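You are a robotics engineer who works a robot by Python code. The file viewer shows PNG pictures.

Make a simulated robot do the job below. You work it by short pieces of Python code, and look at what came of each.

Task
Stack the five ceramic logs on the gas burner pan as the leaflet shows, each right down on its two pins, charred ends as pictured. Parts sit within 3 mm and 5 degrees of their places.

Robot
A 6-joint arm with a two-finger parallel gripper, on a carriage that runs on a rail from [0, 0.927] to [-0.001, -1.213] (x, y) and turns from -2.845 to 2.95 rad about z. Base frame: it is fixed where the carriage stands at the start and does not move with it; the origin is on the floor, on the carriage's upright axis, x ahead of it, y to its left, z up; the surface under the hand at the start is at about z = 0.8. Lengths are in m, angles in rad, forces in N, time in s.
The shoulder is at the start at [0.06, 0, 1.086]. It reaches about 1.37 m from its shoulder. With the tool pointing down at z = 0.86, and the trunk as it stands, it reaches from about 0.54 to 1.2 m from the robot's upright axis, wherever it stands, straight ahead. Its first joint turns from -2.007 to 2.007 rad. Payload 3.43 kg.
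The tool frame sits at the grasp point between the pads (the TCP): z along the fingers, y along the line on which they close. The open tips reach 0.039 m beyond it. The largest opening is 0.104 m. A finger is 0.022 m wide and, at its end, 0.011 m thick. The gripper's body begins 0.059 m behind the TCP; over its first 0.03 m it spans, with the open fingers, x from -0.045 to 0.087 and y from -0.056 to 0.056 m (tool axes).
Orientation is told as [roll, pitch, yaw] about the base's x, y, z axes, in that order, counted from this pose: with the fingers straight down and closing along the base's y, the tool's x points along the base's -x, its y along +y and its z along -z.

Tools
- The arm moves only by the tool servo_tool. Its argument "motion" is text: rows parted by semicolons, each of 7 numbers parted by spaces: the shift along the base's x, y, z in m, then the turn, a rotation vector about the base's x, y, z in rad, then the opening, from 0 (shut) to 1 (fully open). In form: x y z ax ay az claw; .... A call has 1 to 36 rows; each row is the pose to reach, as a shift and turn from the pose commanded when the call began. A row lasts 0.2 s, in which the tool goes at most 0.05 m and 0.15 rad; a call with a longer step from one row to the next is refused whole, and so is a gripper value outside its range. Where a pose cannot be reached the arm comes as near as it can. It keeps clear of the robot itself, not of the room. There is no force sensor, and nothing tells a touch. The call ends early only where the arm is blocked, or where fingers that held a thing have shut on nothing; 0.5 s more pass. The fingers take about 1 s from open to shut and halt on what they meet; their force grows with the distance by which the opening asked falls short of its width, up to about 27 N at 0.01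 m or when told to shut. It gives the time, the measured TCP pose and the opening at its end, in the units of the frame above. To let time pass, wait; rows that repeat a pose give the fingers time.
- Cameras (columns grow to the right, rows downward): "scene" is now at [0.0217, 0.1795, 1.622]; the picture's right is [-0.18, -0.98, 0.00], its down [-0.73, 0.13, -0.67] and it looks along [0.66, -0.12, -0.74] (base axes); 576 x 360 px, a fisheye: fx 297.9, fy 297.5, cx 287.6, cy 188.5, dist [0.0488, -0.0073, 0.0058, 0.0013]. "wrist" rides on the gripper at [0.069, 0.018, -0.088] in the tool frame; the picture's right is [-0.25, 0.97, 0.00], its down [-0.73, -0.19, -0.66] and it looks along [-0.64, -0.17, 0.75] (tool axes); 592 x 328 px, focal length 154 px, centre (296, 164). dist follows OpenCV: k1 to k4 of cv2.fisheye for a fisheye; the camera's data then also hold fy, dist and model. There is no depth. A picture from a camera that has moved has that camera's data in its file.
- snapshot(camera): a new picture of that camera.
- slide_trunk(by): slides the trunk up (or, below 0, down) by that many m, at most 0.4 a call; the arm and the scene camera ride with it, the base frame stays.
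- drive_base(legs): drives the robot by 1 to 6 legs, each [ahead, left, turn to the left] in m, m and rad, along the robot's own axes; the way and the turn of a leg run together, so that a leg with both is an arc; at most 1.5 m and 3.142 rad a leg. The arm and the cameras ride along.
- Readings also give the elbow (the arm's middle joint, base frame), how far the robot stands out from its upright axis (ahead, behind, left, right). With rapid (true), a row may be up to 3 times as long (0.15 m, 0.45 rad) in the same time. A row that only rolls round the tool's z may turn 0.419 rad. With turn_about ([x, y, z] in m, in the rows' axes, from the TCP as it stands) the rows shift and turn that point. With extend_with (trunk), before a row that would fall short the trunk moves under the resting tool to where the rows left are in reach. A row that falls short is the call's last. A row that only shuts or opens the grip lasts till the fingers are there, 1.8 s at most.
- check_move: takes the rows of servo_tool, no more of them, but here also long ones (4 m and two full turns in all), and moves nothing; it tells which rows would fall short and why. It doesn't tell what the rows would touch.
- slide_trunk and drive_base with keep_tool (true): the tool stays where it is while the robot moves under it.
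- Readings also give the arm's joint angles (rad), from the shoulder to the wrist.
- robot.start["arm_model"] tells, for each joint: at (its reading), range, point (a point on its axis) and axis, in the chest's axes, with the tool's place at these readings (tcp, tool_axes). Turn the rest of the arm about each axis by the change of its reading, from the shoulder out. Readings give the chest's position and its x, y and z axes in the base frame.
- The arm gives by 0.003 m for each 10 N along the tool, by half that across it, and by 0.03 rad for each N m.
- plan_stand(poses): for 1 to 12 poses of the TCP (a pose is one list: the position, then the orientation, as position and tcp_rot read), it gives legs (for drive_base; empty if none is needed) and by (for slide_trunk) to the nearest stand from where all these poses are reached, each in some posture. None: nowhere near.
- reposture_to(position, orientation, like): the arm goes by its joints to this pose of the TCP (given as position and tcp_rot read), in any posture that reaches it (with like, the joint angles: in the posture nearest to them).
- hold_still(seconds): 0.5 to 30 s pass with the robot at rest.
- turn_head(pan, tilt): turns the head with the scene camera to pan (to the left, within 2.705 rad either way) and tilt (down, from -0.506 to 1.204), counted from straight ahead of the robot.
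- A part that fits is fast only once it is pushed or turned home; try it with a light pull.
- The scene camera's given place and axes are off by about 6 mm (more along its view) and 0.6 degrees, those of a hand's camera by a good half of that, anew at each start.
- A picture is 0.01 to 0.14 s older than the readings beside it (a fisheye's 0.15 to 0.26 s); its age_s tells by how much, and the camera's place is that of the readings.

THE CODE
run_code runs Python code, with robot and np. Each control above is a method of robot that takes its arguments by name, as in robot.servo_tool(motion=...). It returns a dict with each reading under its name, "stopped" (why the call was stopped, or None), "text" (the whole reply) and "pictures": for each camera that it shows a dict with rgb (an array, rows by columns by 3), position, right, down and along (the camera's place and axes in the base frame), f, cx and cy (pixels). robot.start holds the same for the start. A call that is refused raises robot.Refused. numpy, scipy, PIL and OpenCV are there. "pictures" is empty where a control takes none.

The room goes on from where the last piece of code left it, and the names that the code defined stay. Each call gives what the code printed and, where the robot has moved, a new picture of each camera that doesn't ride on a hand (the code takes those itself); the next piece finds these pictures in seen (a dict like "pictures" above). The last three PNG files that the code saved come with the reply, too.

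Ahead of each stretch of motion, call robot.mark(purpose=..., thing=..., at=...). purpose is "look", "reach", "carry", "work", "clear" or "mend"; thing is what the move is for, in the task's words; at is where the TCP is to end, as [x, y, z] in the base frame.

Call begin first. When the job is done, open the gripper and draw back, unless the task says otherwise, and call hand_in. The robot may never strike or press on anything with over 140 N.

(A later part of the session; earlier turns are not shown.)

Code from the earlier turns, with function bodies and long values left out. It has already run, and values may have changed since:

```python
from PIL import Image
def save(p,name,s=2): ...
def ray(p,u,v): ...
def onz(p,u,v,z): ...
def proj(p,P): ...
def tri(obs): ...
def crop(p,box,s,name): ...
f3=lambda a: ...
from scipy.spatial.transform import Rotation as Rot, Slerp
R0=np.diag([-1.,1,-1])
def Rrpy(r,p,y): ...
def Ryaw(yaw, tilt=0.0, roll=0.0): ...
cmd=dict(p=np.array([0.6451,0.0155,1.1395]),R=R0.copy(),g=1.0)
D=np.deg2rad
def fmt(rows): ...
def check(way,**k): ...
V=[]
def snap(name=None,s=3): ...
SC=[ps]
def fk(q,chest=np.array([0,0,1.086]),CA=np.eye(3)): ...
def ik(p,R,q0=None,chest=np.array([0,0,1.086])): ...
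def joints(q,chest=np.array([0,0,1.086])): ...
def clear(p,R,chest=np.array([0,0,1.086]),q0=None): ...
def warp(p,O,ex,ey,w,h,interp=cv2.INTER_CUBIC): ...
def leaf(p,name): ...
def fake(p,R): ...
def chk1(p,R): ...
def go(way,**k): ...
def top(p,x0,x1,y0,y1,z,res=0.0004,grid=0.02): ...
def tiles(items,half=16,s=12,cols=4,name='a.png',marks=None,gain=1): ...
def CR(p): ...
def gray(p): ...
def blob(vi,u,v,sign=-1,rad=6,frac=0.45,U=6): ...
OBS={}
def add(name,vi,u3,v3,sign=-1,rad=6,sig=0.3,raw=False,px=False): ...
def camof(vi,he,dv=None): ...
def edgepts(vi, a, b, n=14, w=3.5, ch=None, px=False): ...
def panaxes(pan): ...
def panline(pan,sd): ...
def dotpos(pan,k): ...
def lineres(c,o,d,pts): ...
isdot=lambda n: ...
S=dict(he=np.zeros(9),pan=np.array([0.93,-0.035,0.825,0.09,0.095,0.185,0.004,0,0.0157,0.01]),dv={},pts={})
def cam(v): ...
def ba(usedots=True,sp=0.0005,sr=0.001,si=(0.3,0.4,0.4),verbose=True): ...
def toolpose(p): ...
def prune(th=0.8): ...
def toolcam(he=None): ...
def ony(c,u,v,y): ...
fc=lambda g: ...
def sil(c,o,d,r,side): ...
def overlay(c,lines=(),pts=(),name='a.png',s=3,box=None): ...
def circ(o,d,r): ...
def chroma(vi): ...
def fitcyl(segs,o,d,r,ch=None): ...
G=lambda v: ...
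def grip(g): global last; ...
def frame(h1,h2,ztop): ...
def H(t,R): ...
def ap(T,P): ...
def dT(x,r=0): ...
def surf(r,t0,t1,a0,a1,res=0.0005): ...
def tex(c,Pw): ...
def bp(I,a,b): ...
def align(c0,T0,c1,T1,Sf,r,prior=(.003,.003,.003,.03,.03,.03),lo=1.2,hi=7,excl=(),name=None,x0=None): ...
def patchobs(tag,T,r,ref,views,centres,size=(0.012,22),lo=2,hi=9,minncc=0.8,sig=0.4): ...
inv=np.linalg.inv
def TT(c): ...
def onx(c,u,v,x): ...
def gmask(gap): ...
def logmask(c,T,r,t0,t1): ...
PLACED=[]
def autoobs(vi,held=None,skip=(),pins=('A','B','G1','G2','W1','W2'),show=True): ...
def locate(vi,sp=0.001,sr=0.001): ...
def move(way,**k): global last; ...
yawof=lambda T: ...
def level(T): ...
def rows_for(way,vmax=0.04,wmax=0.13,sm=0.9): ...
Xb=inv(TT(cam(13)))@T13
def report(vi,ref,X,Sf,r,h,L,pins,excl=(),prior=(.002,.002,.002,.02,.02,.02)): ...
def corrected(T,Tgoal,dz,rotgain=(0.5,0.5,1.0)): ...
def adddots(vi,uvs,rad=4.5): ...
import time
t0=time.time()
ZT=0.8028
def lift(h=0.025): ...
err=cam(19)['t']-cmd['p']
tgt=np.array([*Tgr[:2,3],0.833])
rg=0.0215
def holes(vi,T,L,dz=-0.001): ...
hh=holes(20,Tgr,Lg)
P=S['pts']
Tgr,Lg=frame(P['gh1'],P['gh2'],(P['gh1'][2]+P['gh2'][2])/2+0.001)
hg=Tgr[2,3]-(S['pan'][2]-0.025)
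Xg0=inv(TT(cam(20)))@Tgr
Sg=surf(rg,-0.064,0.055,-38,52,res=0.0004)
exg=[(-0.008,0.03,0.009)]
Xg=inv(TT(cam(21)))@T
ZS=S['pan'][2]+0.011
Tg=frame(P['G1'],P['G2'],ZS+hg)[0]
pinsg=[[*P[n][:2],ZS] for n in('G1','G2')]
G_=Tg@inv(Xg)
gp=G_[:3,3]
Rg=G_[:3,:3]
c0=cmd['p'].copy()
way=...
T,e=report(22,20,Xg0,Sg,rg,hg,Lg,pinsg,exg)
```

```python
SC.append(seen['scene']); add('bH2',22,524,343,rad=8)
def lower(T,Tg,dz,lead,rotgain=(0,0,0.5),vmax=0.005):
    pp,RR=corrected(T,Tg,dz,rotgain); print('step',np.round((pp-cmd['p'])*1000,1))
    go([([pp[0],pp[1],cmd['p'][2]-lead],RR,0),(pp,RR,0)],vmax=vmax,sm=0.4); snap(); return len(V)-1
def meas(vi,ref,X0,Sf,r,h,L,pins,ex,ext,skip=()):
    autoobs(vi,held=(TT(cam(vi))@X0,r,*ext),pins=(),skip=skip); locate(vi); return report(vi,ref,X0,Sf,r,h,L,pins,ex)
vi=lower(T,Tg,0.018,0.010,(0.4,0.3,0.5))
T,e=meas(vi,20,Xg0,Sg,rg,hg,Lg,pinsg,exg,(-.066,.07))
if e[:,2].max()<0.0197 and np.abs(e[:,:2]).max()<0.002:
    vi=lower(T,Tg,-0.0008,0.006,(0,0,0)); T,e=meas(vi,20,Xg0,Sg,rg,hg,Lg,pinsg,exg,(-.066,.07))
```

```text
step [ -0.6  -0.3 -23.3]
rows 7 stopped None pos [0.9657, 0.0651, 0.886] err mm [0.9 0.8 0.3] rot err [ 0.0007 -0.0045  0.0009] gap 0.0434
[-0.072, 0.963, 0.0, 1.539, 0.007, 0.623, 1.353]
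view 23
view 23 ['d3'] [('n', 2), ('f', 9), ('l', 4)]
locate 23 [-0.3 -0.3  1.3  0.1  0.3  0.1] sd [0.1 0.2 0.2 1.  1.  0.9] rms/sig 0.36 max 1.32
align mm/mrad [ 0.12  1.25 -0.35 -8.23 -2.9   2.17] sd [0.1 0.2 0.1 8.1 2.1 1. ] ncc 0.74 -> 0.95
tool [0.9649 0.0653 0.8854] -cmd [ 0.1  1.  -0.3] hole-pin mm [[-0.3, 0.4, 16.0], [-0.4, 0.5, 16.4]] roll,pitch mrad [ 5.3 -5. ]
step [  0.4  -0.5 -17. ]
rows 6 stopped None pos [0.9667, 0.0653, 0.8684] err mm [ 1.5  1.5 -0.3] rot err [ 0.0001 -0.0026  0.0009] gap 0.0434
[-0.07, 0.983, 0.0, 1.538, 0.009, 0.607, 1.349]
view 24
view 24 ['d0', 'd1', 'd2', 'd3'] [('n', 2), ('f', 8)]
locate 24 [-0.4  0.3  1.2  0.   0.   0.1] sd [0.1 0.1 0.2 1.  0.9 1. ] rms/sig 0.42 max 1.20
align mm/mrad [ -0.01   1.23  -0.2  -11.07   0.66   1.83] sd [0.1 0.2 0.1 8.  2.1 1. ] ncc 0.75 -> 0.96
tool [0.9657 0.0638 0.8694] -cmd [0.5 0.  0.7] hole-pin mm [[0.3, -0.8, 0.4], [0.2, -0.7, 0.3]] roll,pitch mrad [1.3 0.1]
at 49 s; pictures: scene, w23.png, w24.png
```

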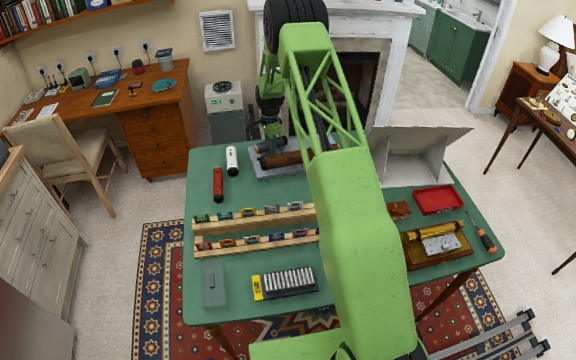

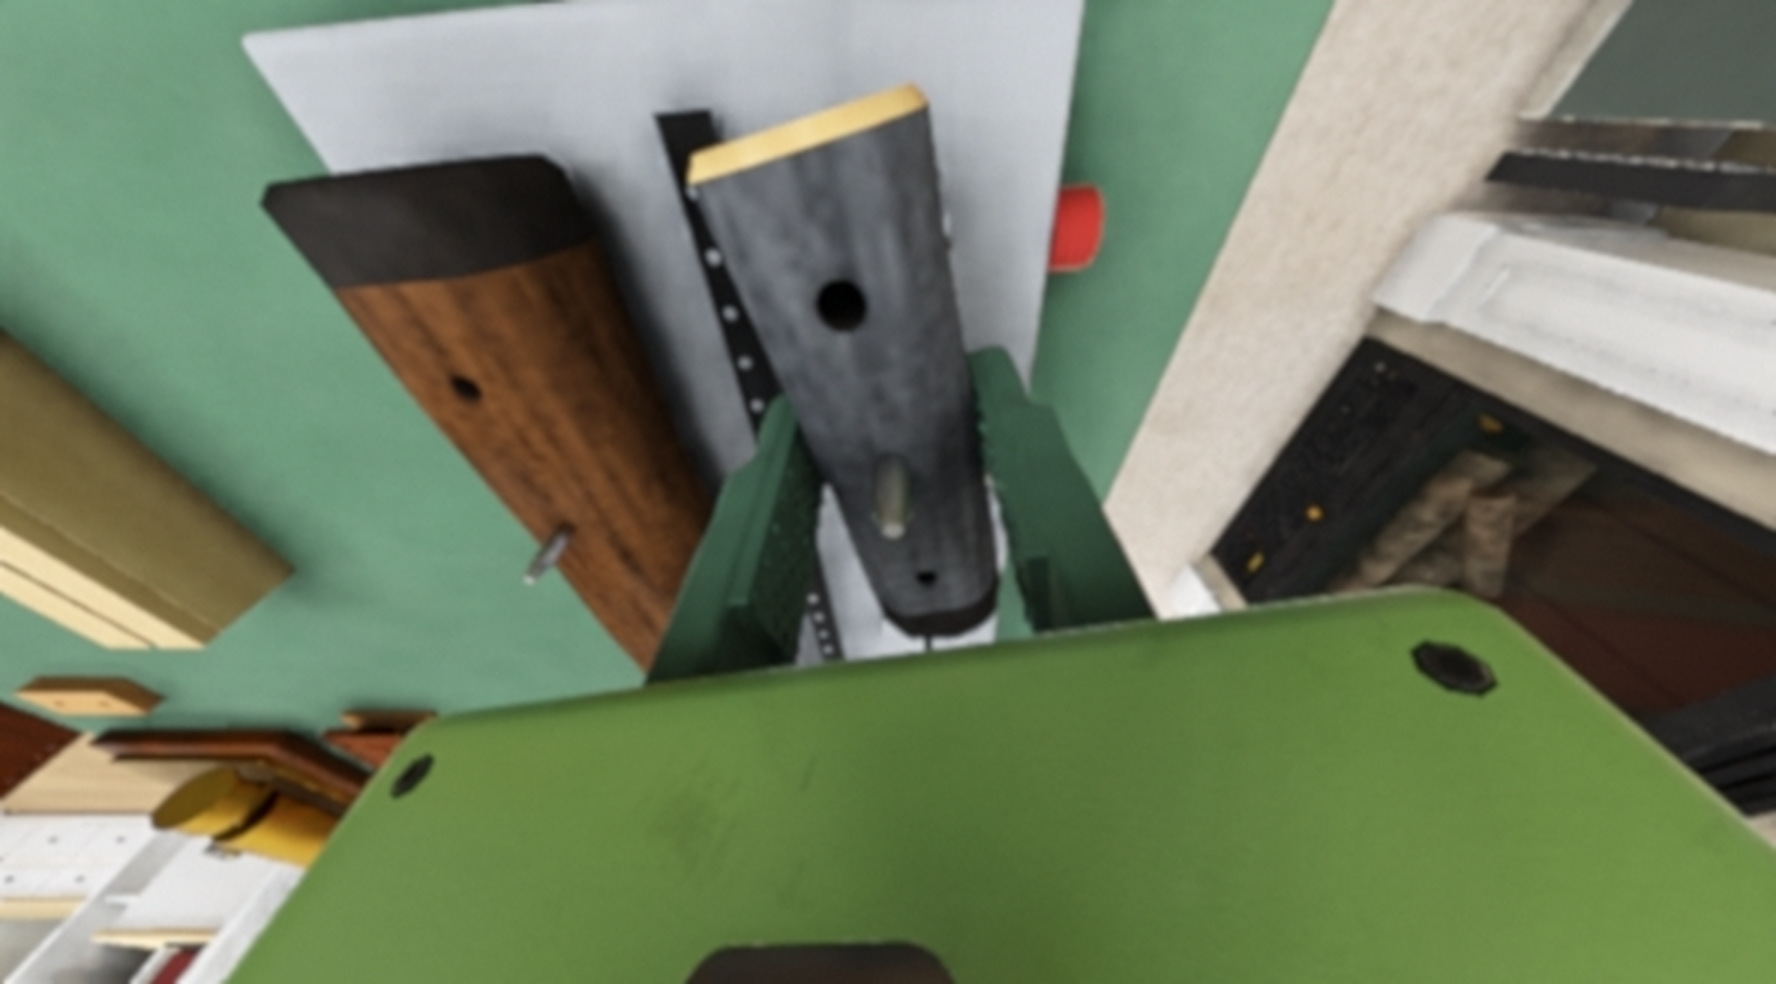

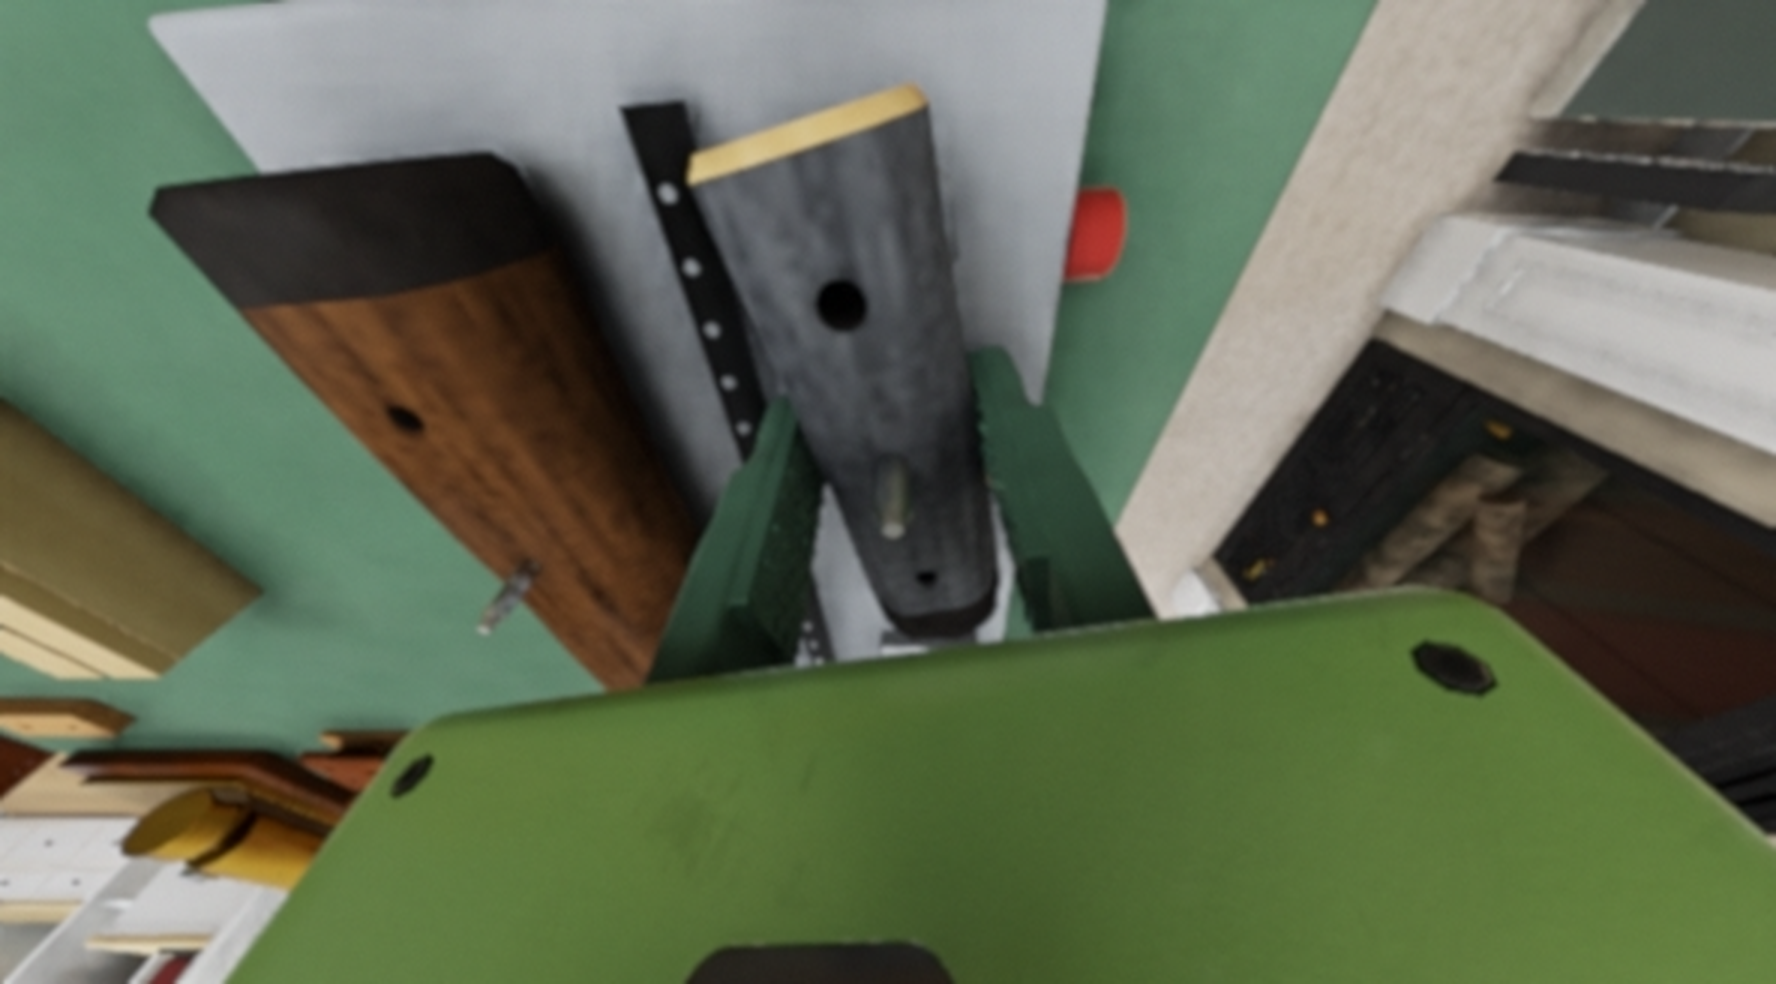

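```python
SC.append(seen['scene']); add('bH2',23,466,388,rad=9); add('bH2',24,405,420,rad=10)
robot.mark(purpose='clear',thing='grey ceramic log',at=[0.965,0.066,0.935])
grip(0.52); snap()
T,e=meas(25,20,Xg0,Sg,rg,hg,Lg,pinsg,exg,(-.066,.07)); TgP=T.copy(); PLACED.append((TgP,rg,-.066,.07))
hh=holes(25,T,Lg); OBS['gH1',25]=(hh[0],0.3); OBS['gH2',25]=(hh[1],0.3)
w1=onz(cam(1),*OBS['wh1',1][0],0.841); w2=onz(cam(1),*OBS['wh2',1][0],0.841); Tw,Lw=frame(w1,w2,0.842); print(w1,w2,Lw,np.degrees(yawof(Tw)),np.linalg.norm(P['W1']-P['W2']))
yw=(yawof(Tw))%(2*np.pi)-np.pi; g=Tw[:3,3]
c0=cmd['p'].copy()
go([(c0+[0,0,0.06],cmd['R'],0.52),([0.958,0.105,0.95],Ryaw(D(-60)),0.56)],vmax=0.035); snap()
robot.mark(purpose='reach',thing='white ceramic log',at=[g[0],g[1],0.833])
go([([g[0]+.003,g[1]-0.02,0.935],Ryaw(yw-D(12)),0.6),([g[0],g[1],0.905],Ryaw(yw),0.6)]); snap();
```

```text
stopped None pos [0.9654, 0.064, 0.868] [0.016, 0.002, -1.287] gap 0.0538 [-0.07, 0.983, 0.0, 1.538, 0.009, 0.606, 1.349]
view 25
view 25 ['d0', 'd1', 'd2', 'd3'] [('n', 2), ('f', 8)]
locate 25 [-0.9 -0.2 -0.5  0.   0.1  0.1] sd [0.1 0.1 0.2 1.  0.9 1. ] rms/sig 0.34 max 0.89
align mm/mrad [-0.03  1.4   0.73 -8.09  2.38  1.28] sd [0.1 0.2 0.1 8.  2.2 0.9] ncc 0.74 -> 0.96
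tool [0.9657 0.0639 0.8685] -cmd [ 0.5  0.1 -0.2] hole-pin mm [[0.5, -0.7, 0.4], [0.4, -0.5, 0.3]] roll,pitch mrad [4.1 0.6]
  hole -1 [280.1 101.9] [ 0.09 -0.21] True log-frame mm [-0.1  0.1 -0. ]
  hole 1 [308.6 192.8] [-0.    0.14] True log-frame mm [ 0.2 -0.   0. ]
[0.9823 0.2277 0.841 ] [0.8929 0.2266 0.841 ] 0.08942213206892415 -179.32816580282477 0.08982791012195177
rows 6 stopped None pos [0.9585, 0.1051, 0.9501] err mm [0.5 0.1 0.1] rot err [ 0.0019 -0.0012  0.0002] gap 0.0569
[-0.117, 0.897, 0.0, 1.531, 0.002, 0.714, 1.162]
view 26
rows 11 stopped None pos [0.9388, 0.228, 0.9063] err mm [1.2 0.9 1.3] rot err [-0.004   0.001  -0.0027] gap 0.0634
[-0.255, 0.946, 0.0, 1.529, -0.005, 0.668, 0.251]
view 27
at 54 s; pictures: scene, w25.png, w26.png, w27.png
```

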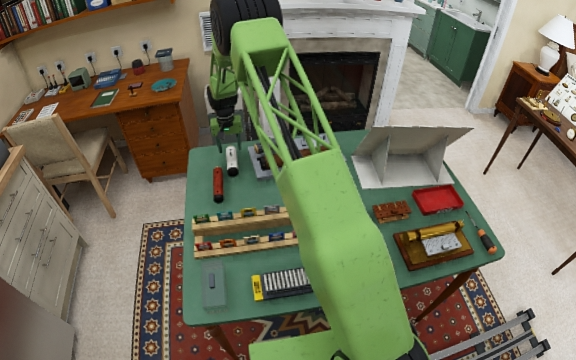

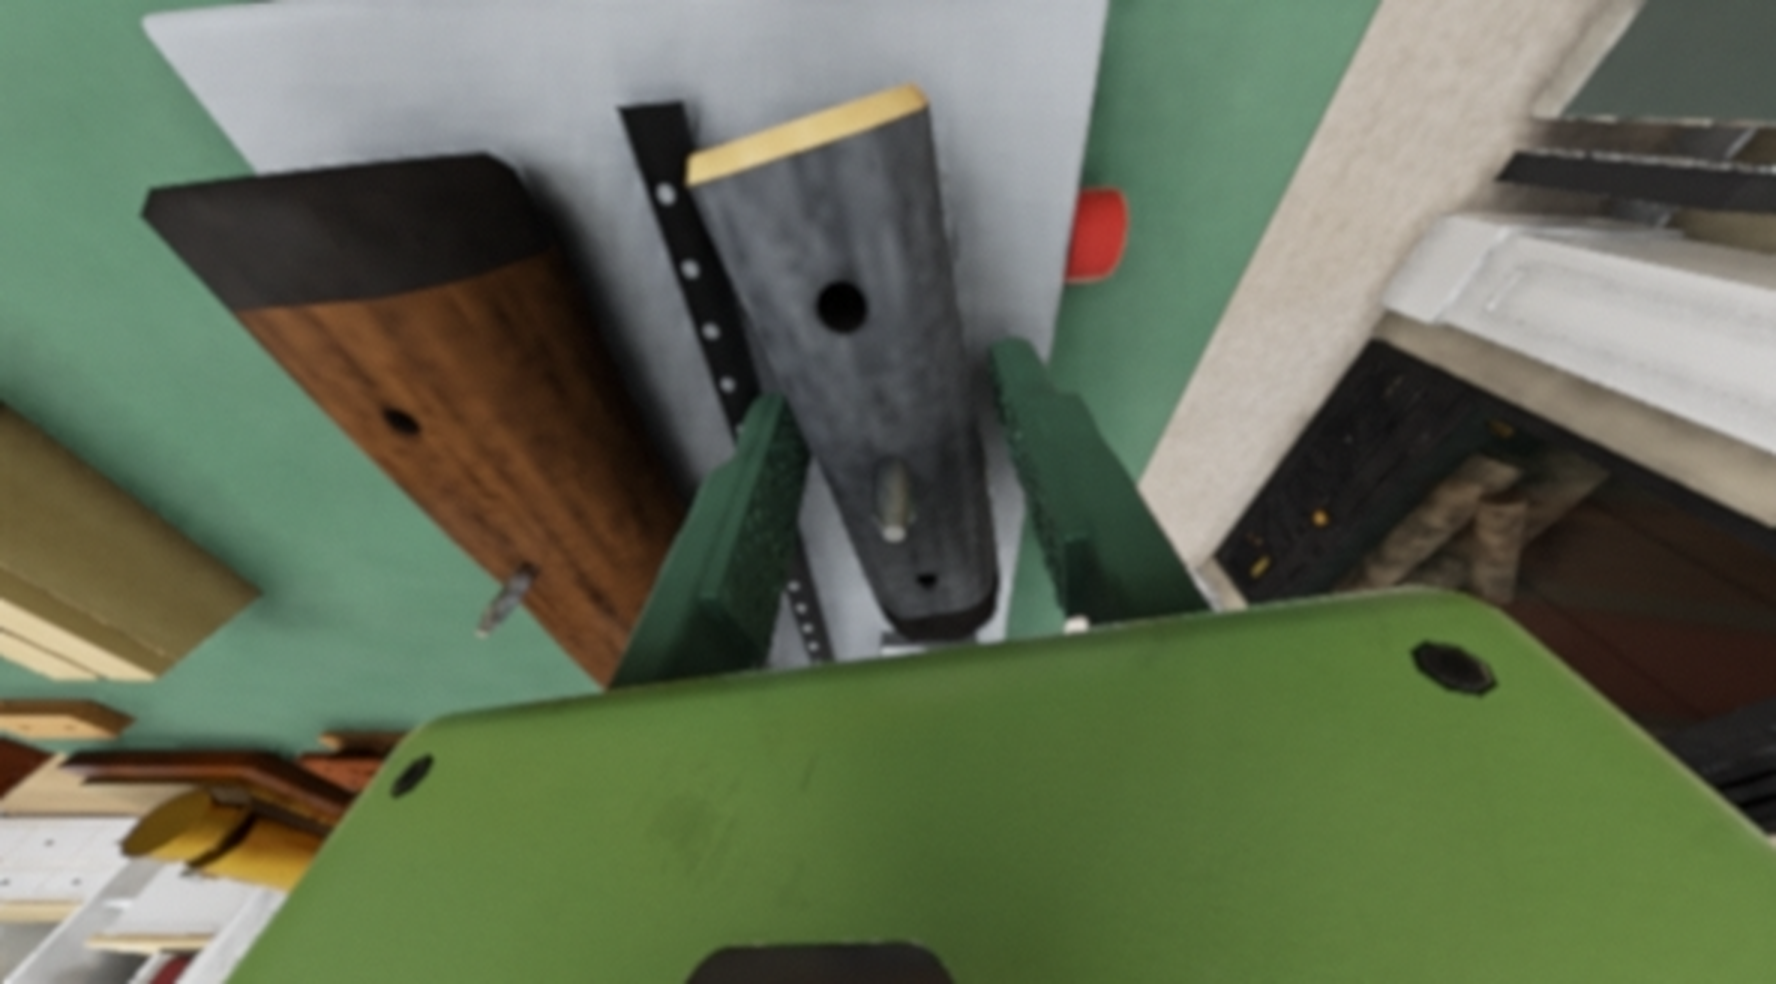

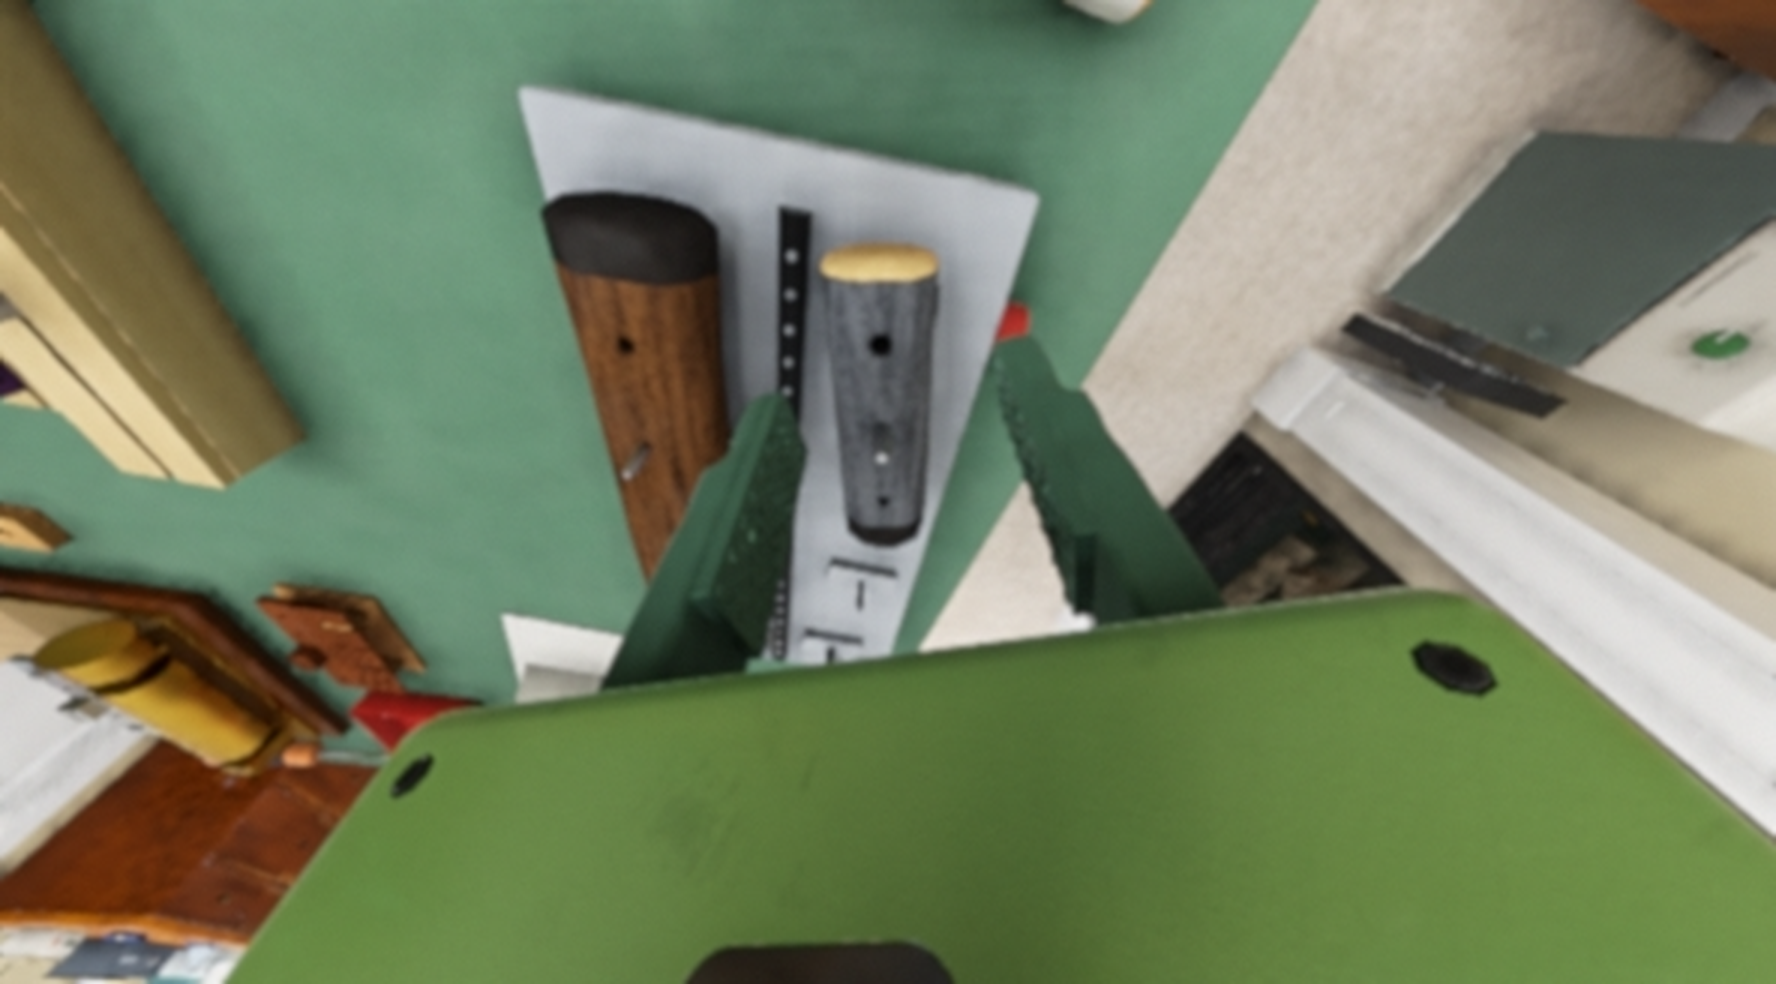

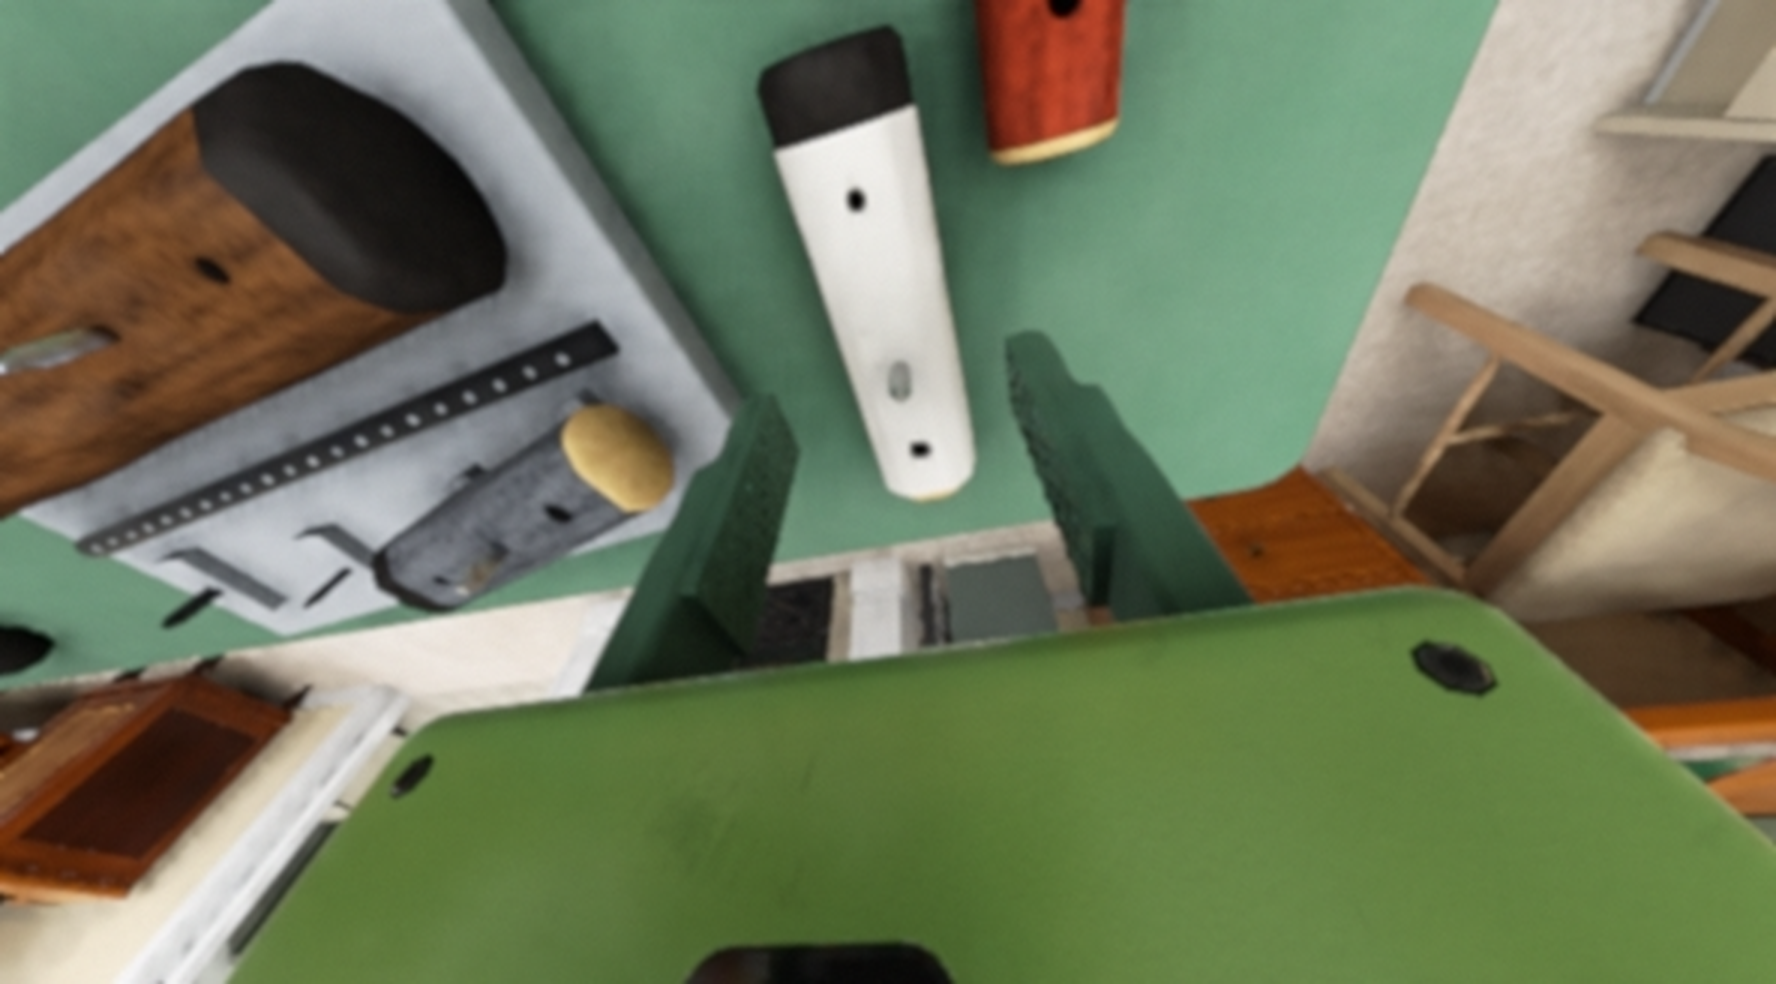

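```python
SC.append(seen['scene'])
autoobs(26,pins=('W1',)); autoobs(27,pins=(),skip=('f','r'))
for n,vi,u,v,rad in [('bH2',26,626,345,6),('gH1',26,881,344,7),('gH2',26,883,501,4),('bH2',27,212,270,10),('gH1',27,558,513,7),('wh2',27,856,200,7),('wh1',27,920,449,6),('W1',27,327,587,13),('bH2',25,402,423,10)]: add(n,vi,u,v,rad=rad,sig=0.3 if rad<10 else 0.5)
ba(sp=0.0008,verbose=False); prune(); P=S['pts']
for n in('A','bH2','B','bH1','G1','gH1','G2','gH2','W1','W2','wh1','wh2'): print(n,P[n])
print(S['he'],S['pan'])
Tw,Lw=frame(P['wh1'],P['wh2'],(P['wh1'][2]+P['wh2'][2])/2+0.0005); yw=(yawof(Tw))%(2*np.pi)-np.pi; ZT=S['pan'][2]-0.025
err=cam(27)['t']-cmd['p']; print(Tw[:3,3],Lw,np.degrees(yw),err); tgt=np.array([*Tw[:2,3],ZT+0.0303])
assert np.linalg.norm((tgt-cam(27)['t'])[:2])<0.005 and 0.836<Tw[2,3]<0.846
go([(tgt-err*[1,.5,.5],Ryaw(yw+0.002),0.55)],vmax=0.025); snap(); print(cam(28)['t'],tgt)
hh=holes(28,Tw,Lw,-0.0005)
assert abs(ap(inv(Tw),cam(28)['t'])[1])<0.003
grip(0.0)
robot.mark(purpose='carry',thing='white ceramic log',at=[0.988,-0.124,0.869])
lift(); snap();
```

```text
bad d0 26 [263.3473  84.8902] (np.float64(261.81991513915875), np.float64(84.26935412968756)) False
bad d1 26 [262.9621  97.7537] (np.float64(261.50682518584364), np.float64(97.31024996551187)) False
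bad d2 26 [262.4957 109.5943] (np.float64(261.22389102397864), np.float64(109.09508973507114)) False
bad d3 26 [262.2495 120.3304] (np.float64(260.96695606832554), np.float64(119.79700449718823)) False
view 26 ['W1'] [('n', 2), ('f', 10), ('l', 10)]
bad d0 27 [187.0559 119.375 ] (np.float64(186.6074881454178), np.float64(117.98782908090675)) False
bad d1 27 [176.1227 123.6693] (np.float64(175.91183362535222), np.float64(122.35941884644528)) False
bad d2 27 [165.9709 127.9949] (np.float64(165.6414691262187), np.float64(126.55718161529049)) False
bad d3 27 [156.0178 132.0271] (np.float64(155.7715229984905), np.float64(130.59128307186305)) False
bad d4 27 [146.4449 135.908 ] (np.float64(146.27902588867488), np.float64(134.47111138314807)) False
bad d5 27 [137.2246 139.5498] (np.float64(137.14273228139479), np.float64(138.20535013904757)) False
bad d6 27 [128.5576 143.272 ] (np.float64(128.34296176124246), np.float64(141.8020432327536)) False
bad d7 27 [119.9845 146.663 ] (np.float64(119.86145749814906), np.float64(145.26865270142625)) False
bad d8 27 [111.9137 150.1257] (np.float64(111.68125981473301), np.float64(148.61211040247798)) False
bad d9 27 [103.8525 153.3876] (np.float64(103.78659299309317), np.float64(151.83886427855643)) False
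bad d10 27 [ 96.2185 156.4461] (np.float64(96.16276373135346), np.float64(154.95491986097161)) False
bad d11 27 [ 88.8218 159.4718] (np.float64(88.79606987473787), np.float64(157.9658775736595)) False
bad d12 27 [ 81.5615 162.3713] (np.float64(81.6737182284048), np.float64(160.8769663251953)) False
bad d13 27 [ 74.7249 165.1325] (np.float64(74.78375041494397), np.float64(163.6930738127463)) False
view 27 [] [('n', 10), ('l', 10)]
A [0.8667 0.0767 0.8392]
bH2 [0.8658 0.0765 0.8763]
B [ 0.8925 -0.1618  0.8383]
bH1 [ 0.8915 -0.1621  0.8761]
G1 [0.9547 0.1027 0.85  ]
gH1 [0.9551 0.102  0.8764]
G2 [0.9762 0.0295 0.8496]
gH2 [0.9767 0.0269 0.8747]
W1 [ 0.9899 -0.0795  0.8495]
W2 [ 0.9871 -0.1693  0.8486]
wh1 [0.9836 0.2286 0.8394]
wh2 [0.8934 0.2275 0.8395]
[-0.0047 -0.0027 -0.0004  0.0026  0.0065 -0.008  -0.2346 -0.0685  0.1031] [ 0.9292 -0.0372  0.8271  0.1072  0.0949  0.185   0.002  -0.0001  0.015
  0.0124]
[0.9385 0.228  0.84  ] 0.0901834319705821 0.6859881648001064 [0.0001 0.0012 0.0008]
rows 5 stopped None pos [0.9402, 0.2278, 0.8333] err mm [1.9 0.4 1.3] rot err [-0.004  -0.0031 -0.001 ] gap 0.0584
[-0.255, 1.028, 0.0, 1.522, -0.005, 0.592, 0.246]
view 28
[0.9407 0.2293 0.8329] [0.9385 0.228  0.8324]
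  hole -1 [308.2 196.4] [0.25 0.53] True log-frame mm [-0.8 -0.1  0. ]
  hole 1 [272.8  86. ] [1.09 1.89] True log-frame mm [-0.9 -0.2  0. ]
stopped None pos [0.941, 0.2284, 0.8327] [-0.003, -0.003, 0.013] gap 0.043 [-0.255, 1.028, 0.0, 1.524, -0.003, 0.59, 0.244]
rows 4 stopped None pos [0.9399, 0.2289, 0.8572] err mm [1.6 1.5 0.2] rot err [-0.003 -0.003 -0.001] gap 0.043
view 29
at 58 s; pictures: scene, w28.png, w29.png
```

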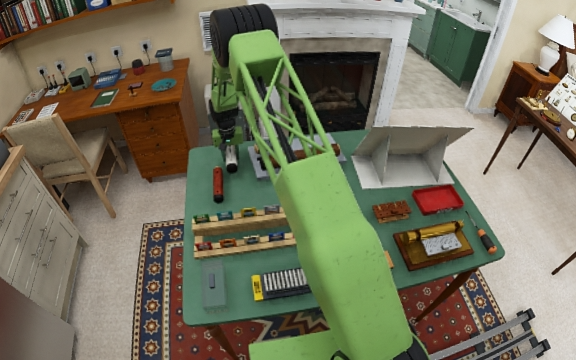

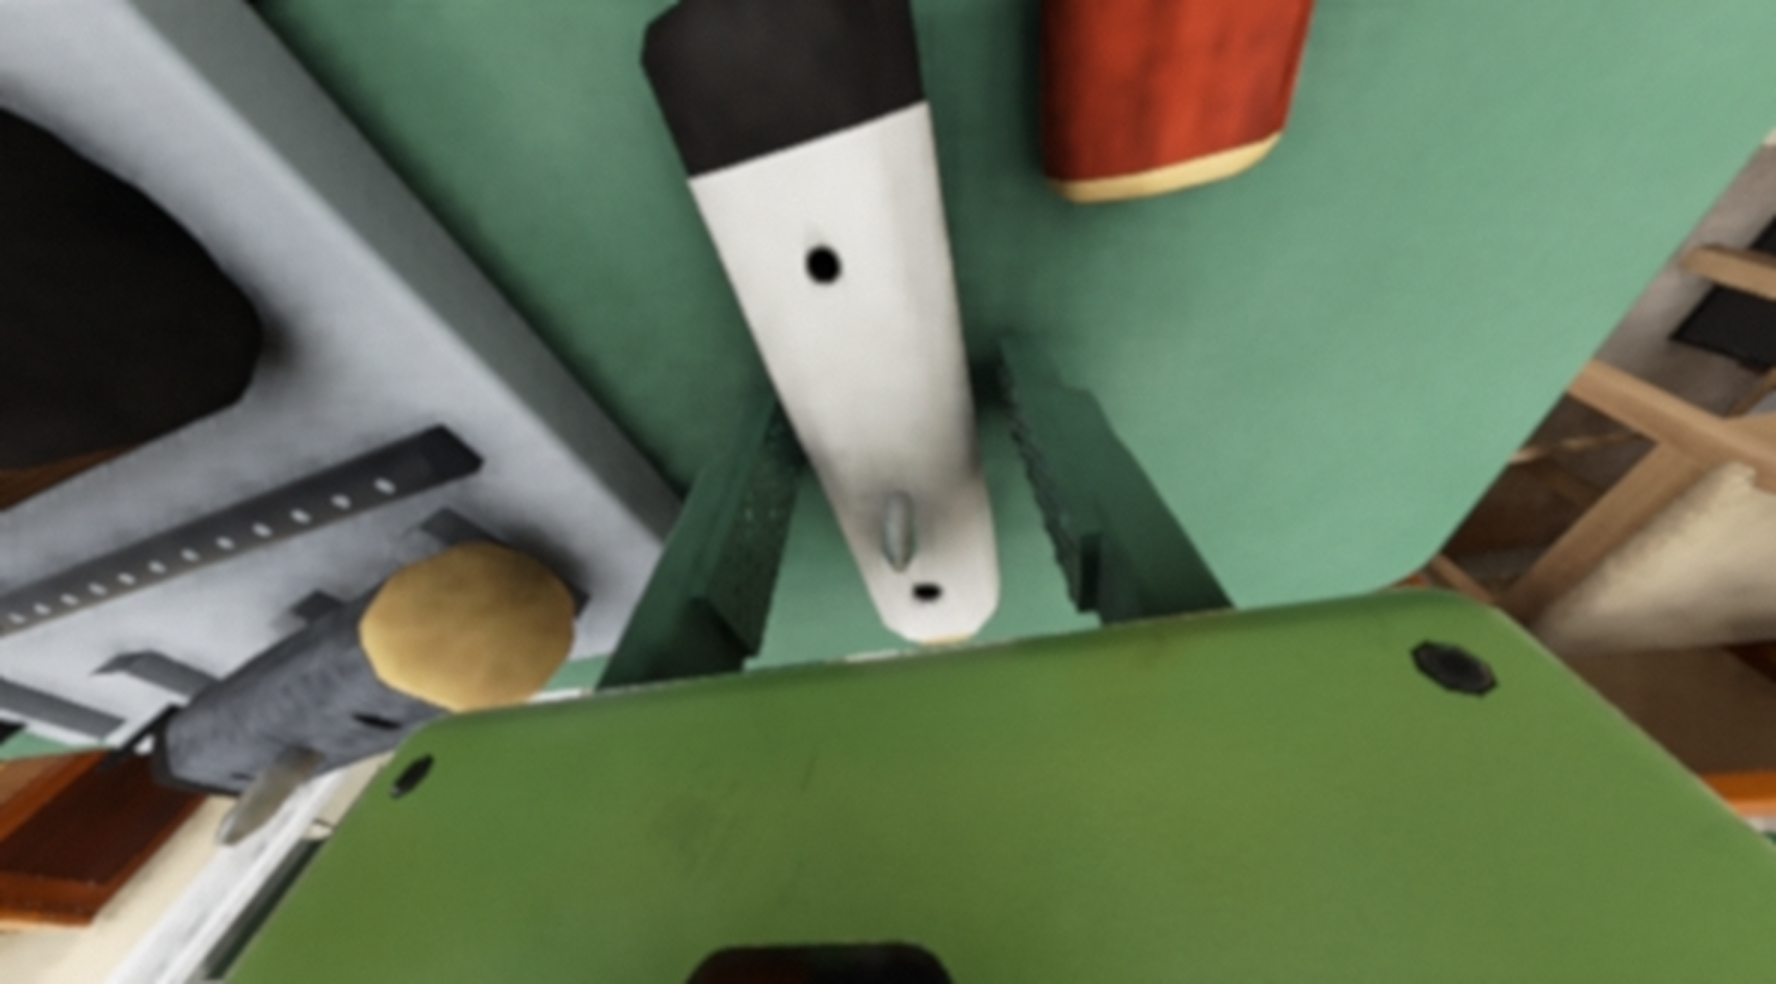

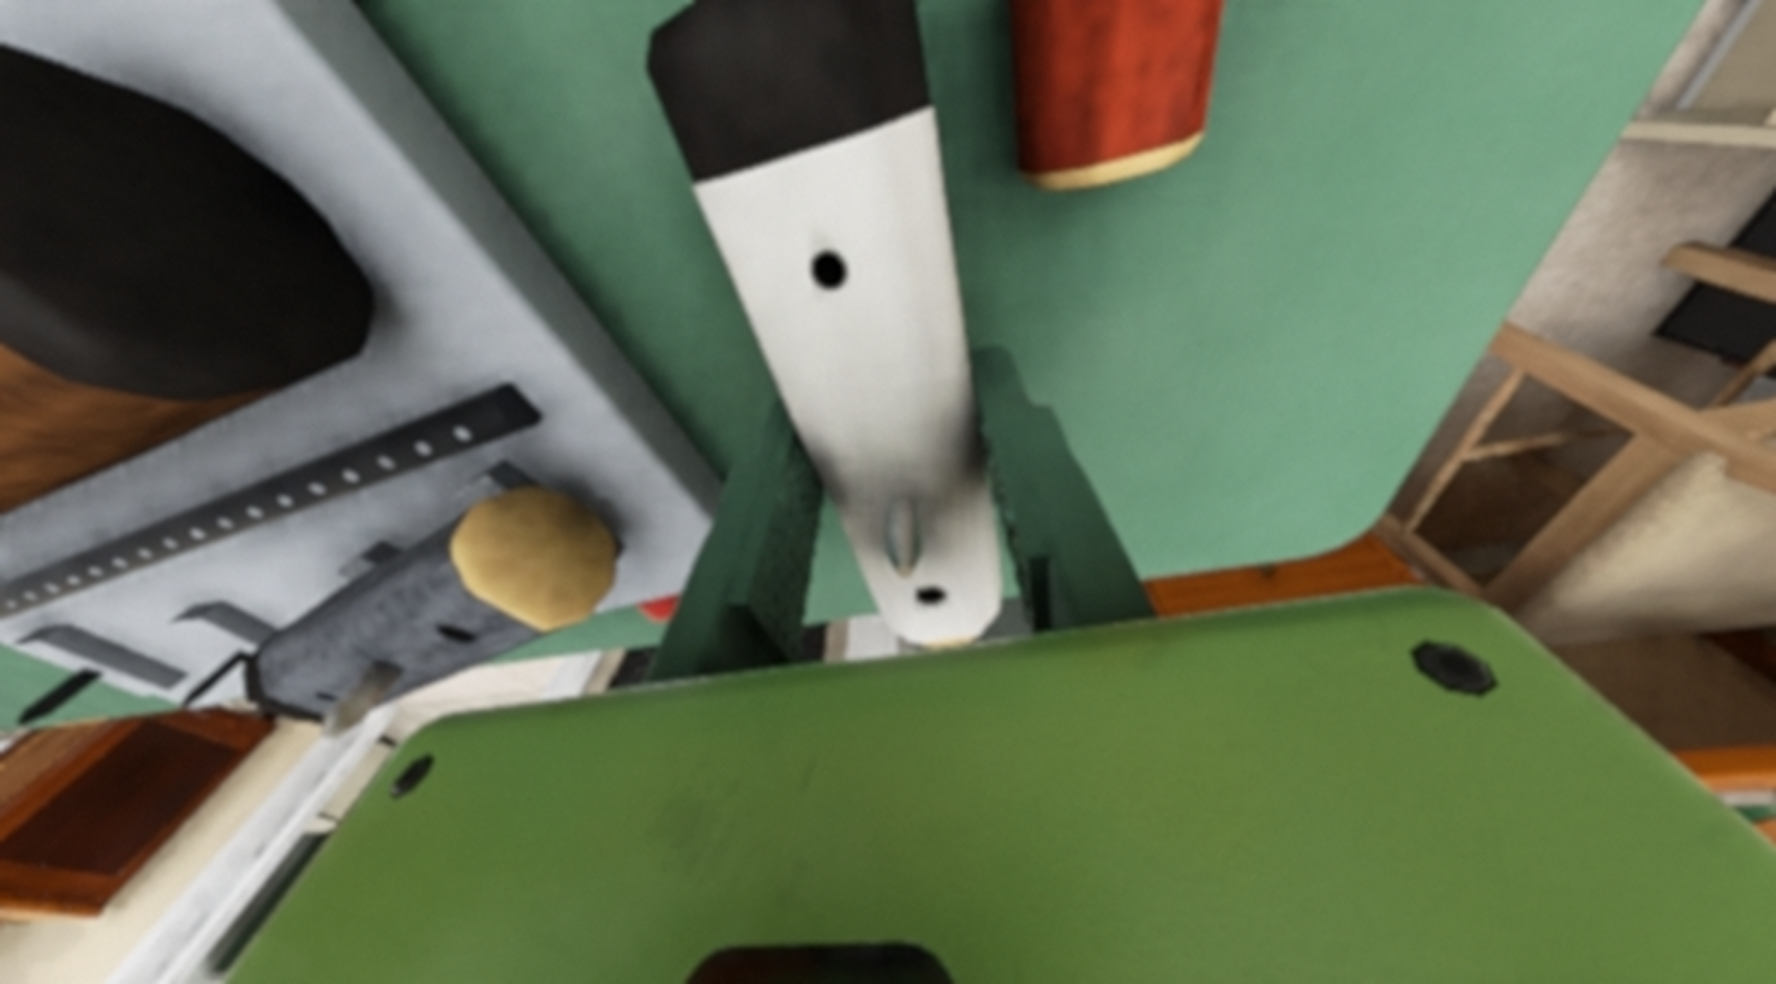

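```python
SC.append(seen['scene'])
OBS['wh1',28]=(hh[0],0.3); OBS['wh2',28]=(hh[1],0.3)
autoobs(26,pins=('W1',)); adddots(27,[(563,358),(530,372),(499,385),(469,397),(440,408)],4); adddots(28,[(385,485),(341,501),(300,516),(261,530)],5.5); adddots(29,[(463,433),(424,449),(386,463),(351,476)],5)
add('gH1',29,457,633,rad=9); add('gH2',29,325,696,rad=4.5,sig=0.5)
ba(sp=0.0008,verbose=False); P=S['pts']
for n in('G1','gH1','G2','gH2','wh1','wh2'): print(n,P[n])
Tw,Lw=frame(P['wh1'],P['wh2'],(P['wh1'][2]+P['wh2'][2])/2+0.0005); ZT=S['pan'][2]-0.025; hw=Tw[2,3]-ZT; rw=0.0215
Xw0=inv(TT(cam(28)))@Tw; Sw=surf(rw,-0.058,0.07,-48,34,res=0.0004); exw=[(-0.038,0.02,0.03)]
T=align(cam(28),Tw,cam(29),TT(cam(29))@Xw0,Sw,rw,excl=exw,prior=(.002,.002,.001,.015,.005,.01),x0=np.array([-.0008,-.0008,0,0,0,0])); holes(29,T,Lw,-0.0005); Xw=inv(TT(cam(29)))@T
print('axis in tool',ap(Xw,[0,0,-.02]),ap(Xg,[0,0,-.02]),ap(Xb,[0,0,-.026]))
ZS=S['pan'][2]+0.011; HH=hw
Tg=frame(P['W2'],P['W1'],ZS+hw)[0]; pinsw=[[*P[n][:2],ZS] for n in('W2','W1')]
G_=Tg@inv(Xw); gp=G_[:3,3]; Rg=G_[:3,:3]; print(gp,Rot.from_matrix(Rg@R0).as_euler('xyz'),hw)
assert np.abs(Rot.from_matrix(Rg@R0).as_euler('xyz')[:2]).max()<0.04
c0=cmd['p'].copy()
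way=[([c0[0],c0[1]-0.005,0.925],cmd['R'],0),([0.95,0.17,0.96],Ryaw(D(-15)),0),([0.985,-0.08,0.96],Ryaw(D(-82)),0),([gp[0],gp[1],0.935],Rg,0),([gp[0],gp[1],gp[2]+0.04],Rg,0)]
r=go(way,vmax=0.035,wmax=0.14); p=snap()
def meas(vi,ref,X0,Sf,r,h,L,pins,ex,ext,skip=(),prior=(.002,.002,.002,.015,.01,.02)):
    for _ in range(2): autoobs(vi,held=(TT(cam(vi))@X0,r,*ext),pins=(),skip=skip); locate(vi)
    return report(vi,ref,X0,Sf,r,h,L,pins,ex,prior)
T,e=meas(30,29,Xw,Sw,rw,hw,Lw,pinsw,exw,(-.073,.08)); holes(30,T,Lw,-0.0005);
```

```text
view 26 ['bH2', 'gH1', 'gH2', 'W1', 'd0', 'd1', 'd2', 'd3'] [('n', 2), ('f', 10), ('l', 10)]
G1 [0.9548 0.1027 0.8496]
gH1 [0.9552 0.1019 0.8756]
G2 [0.9762 0.0295 0.8492]
gH2 [0.9764 0.0283 0.8755]
wh1 [0.9833 0.2285 0.8395]
wh2 [0.8935 0.2275 0.8393]
align mm/mrad [-0.8  -0.59  0.75 10.5   0.21  0.47] sd [ 0.1  0.4  0.1 19.7  2.6  1.2] ncc 0.75 -> 1.00
  hole -1 [309.6 197.9] [0.05 0.14] True log-frame mm [-0.2 -0.  -0. ]
  hole 1 [275.8  89.6] [0.05 0.  ] True log-frame mm [-0. -0.  0.]
axis in tool [ 0.0008 -0.0004  0.0126] [ 0.0015 -0.      0.0116] [-0.0009  0.0004  0.0095]
[ 0.9888 -0.1252  0.8685] [ 0.0087 -0.0012 -1.6026] 0.03816322692449792
rows 17 stopped None pos [0.9905, -0.1251, 0.9091] err mm [1.7 0.1 0.6] rot err [-0.0008  0.0017  0.0025] gap 0.043
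[0.133, 0.972, 0.0, 1.442, 0.0, 0.721, 1.466]
view 30
view 30 [] [('f', 10)]
locate 30 [ 0.1  0.   0.   0.  -0.  -0. ] sd [0.2 1.  1.  1.  1.  1. ] rms/sig 0.24 max 0.57
view 30 [] [('f', 10)]
locate 30 [ 0.1  0.   0.   0.  -0.  -0. ] sd [0.2 1.  1.  1.  1.  1. ] rms/sig 0.24 max 0.57
align mm/mrad [-0.05  0.04 -0.01 -0.15  2.43  0.51] sd [ 0.1  0.3  0.2 13.1  2.9  1.2] ncc 1.00 -> 1.00
tool [ 0.9897 -0.1249  0.9092] -cmd [0.9 0.3 0.8] hole-pin mm [[1.0, 0.2, 40.9], [0.7, 0.2, 40.7]] roll,pitch mrad [2. 2.]
  hole -1 [309.6 198. ] [0.03 0.2 ] True log-frame mm [-0.3  0.  -0. ]
  hole 1 [275.7  89.6] [ 0.07 -0.01] True log-frame mm [-0. -0.  0.]
at 61 s; pictures: scene, w30.png
```

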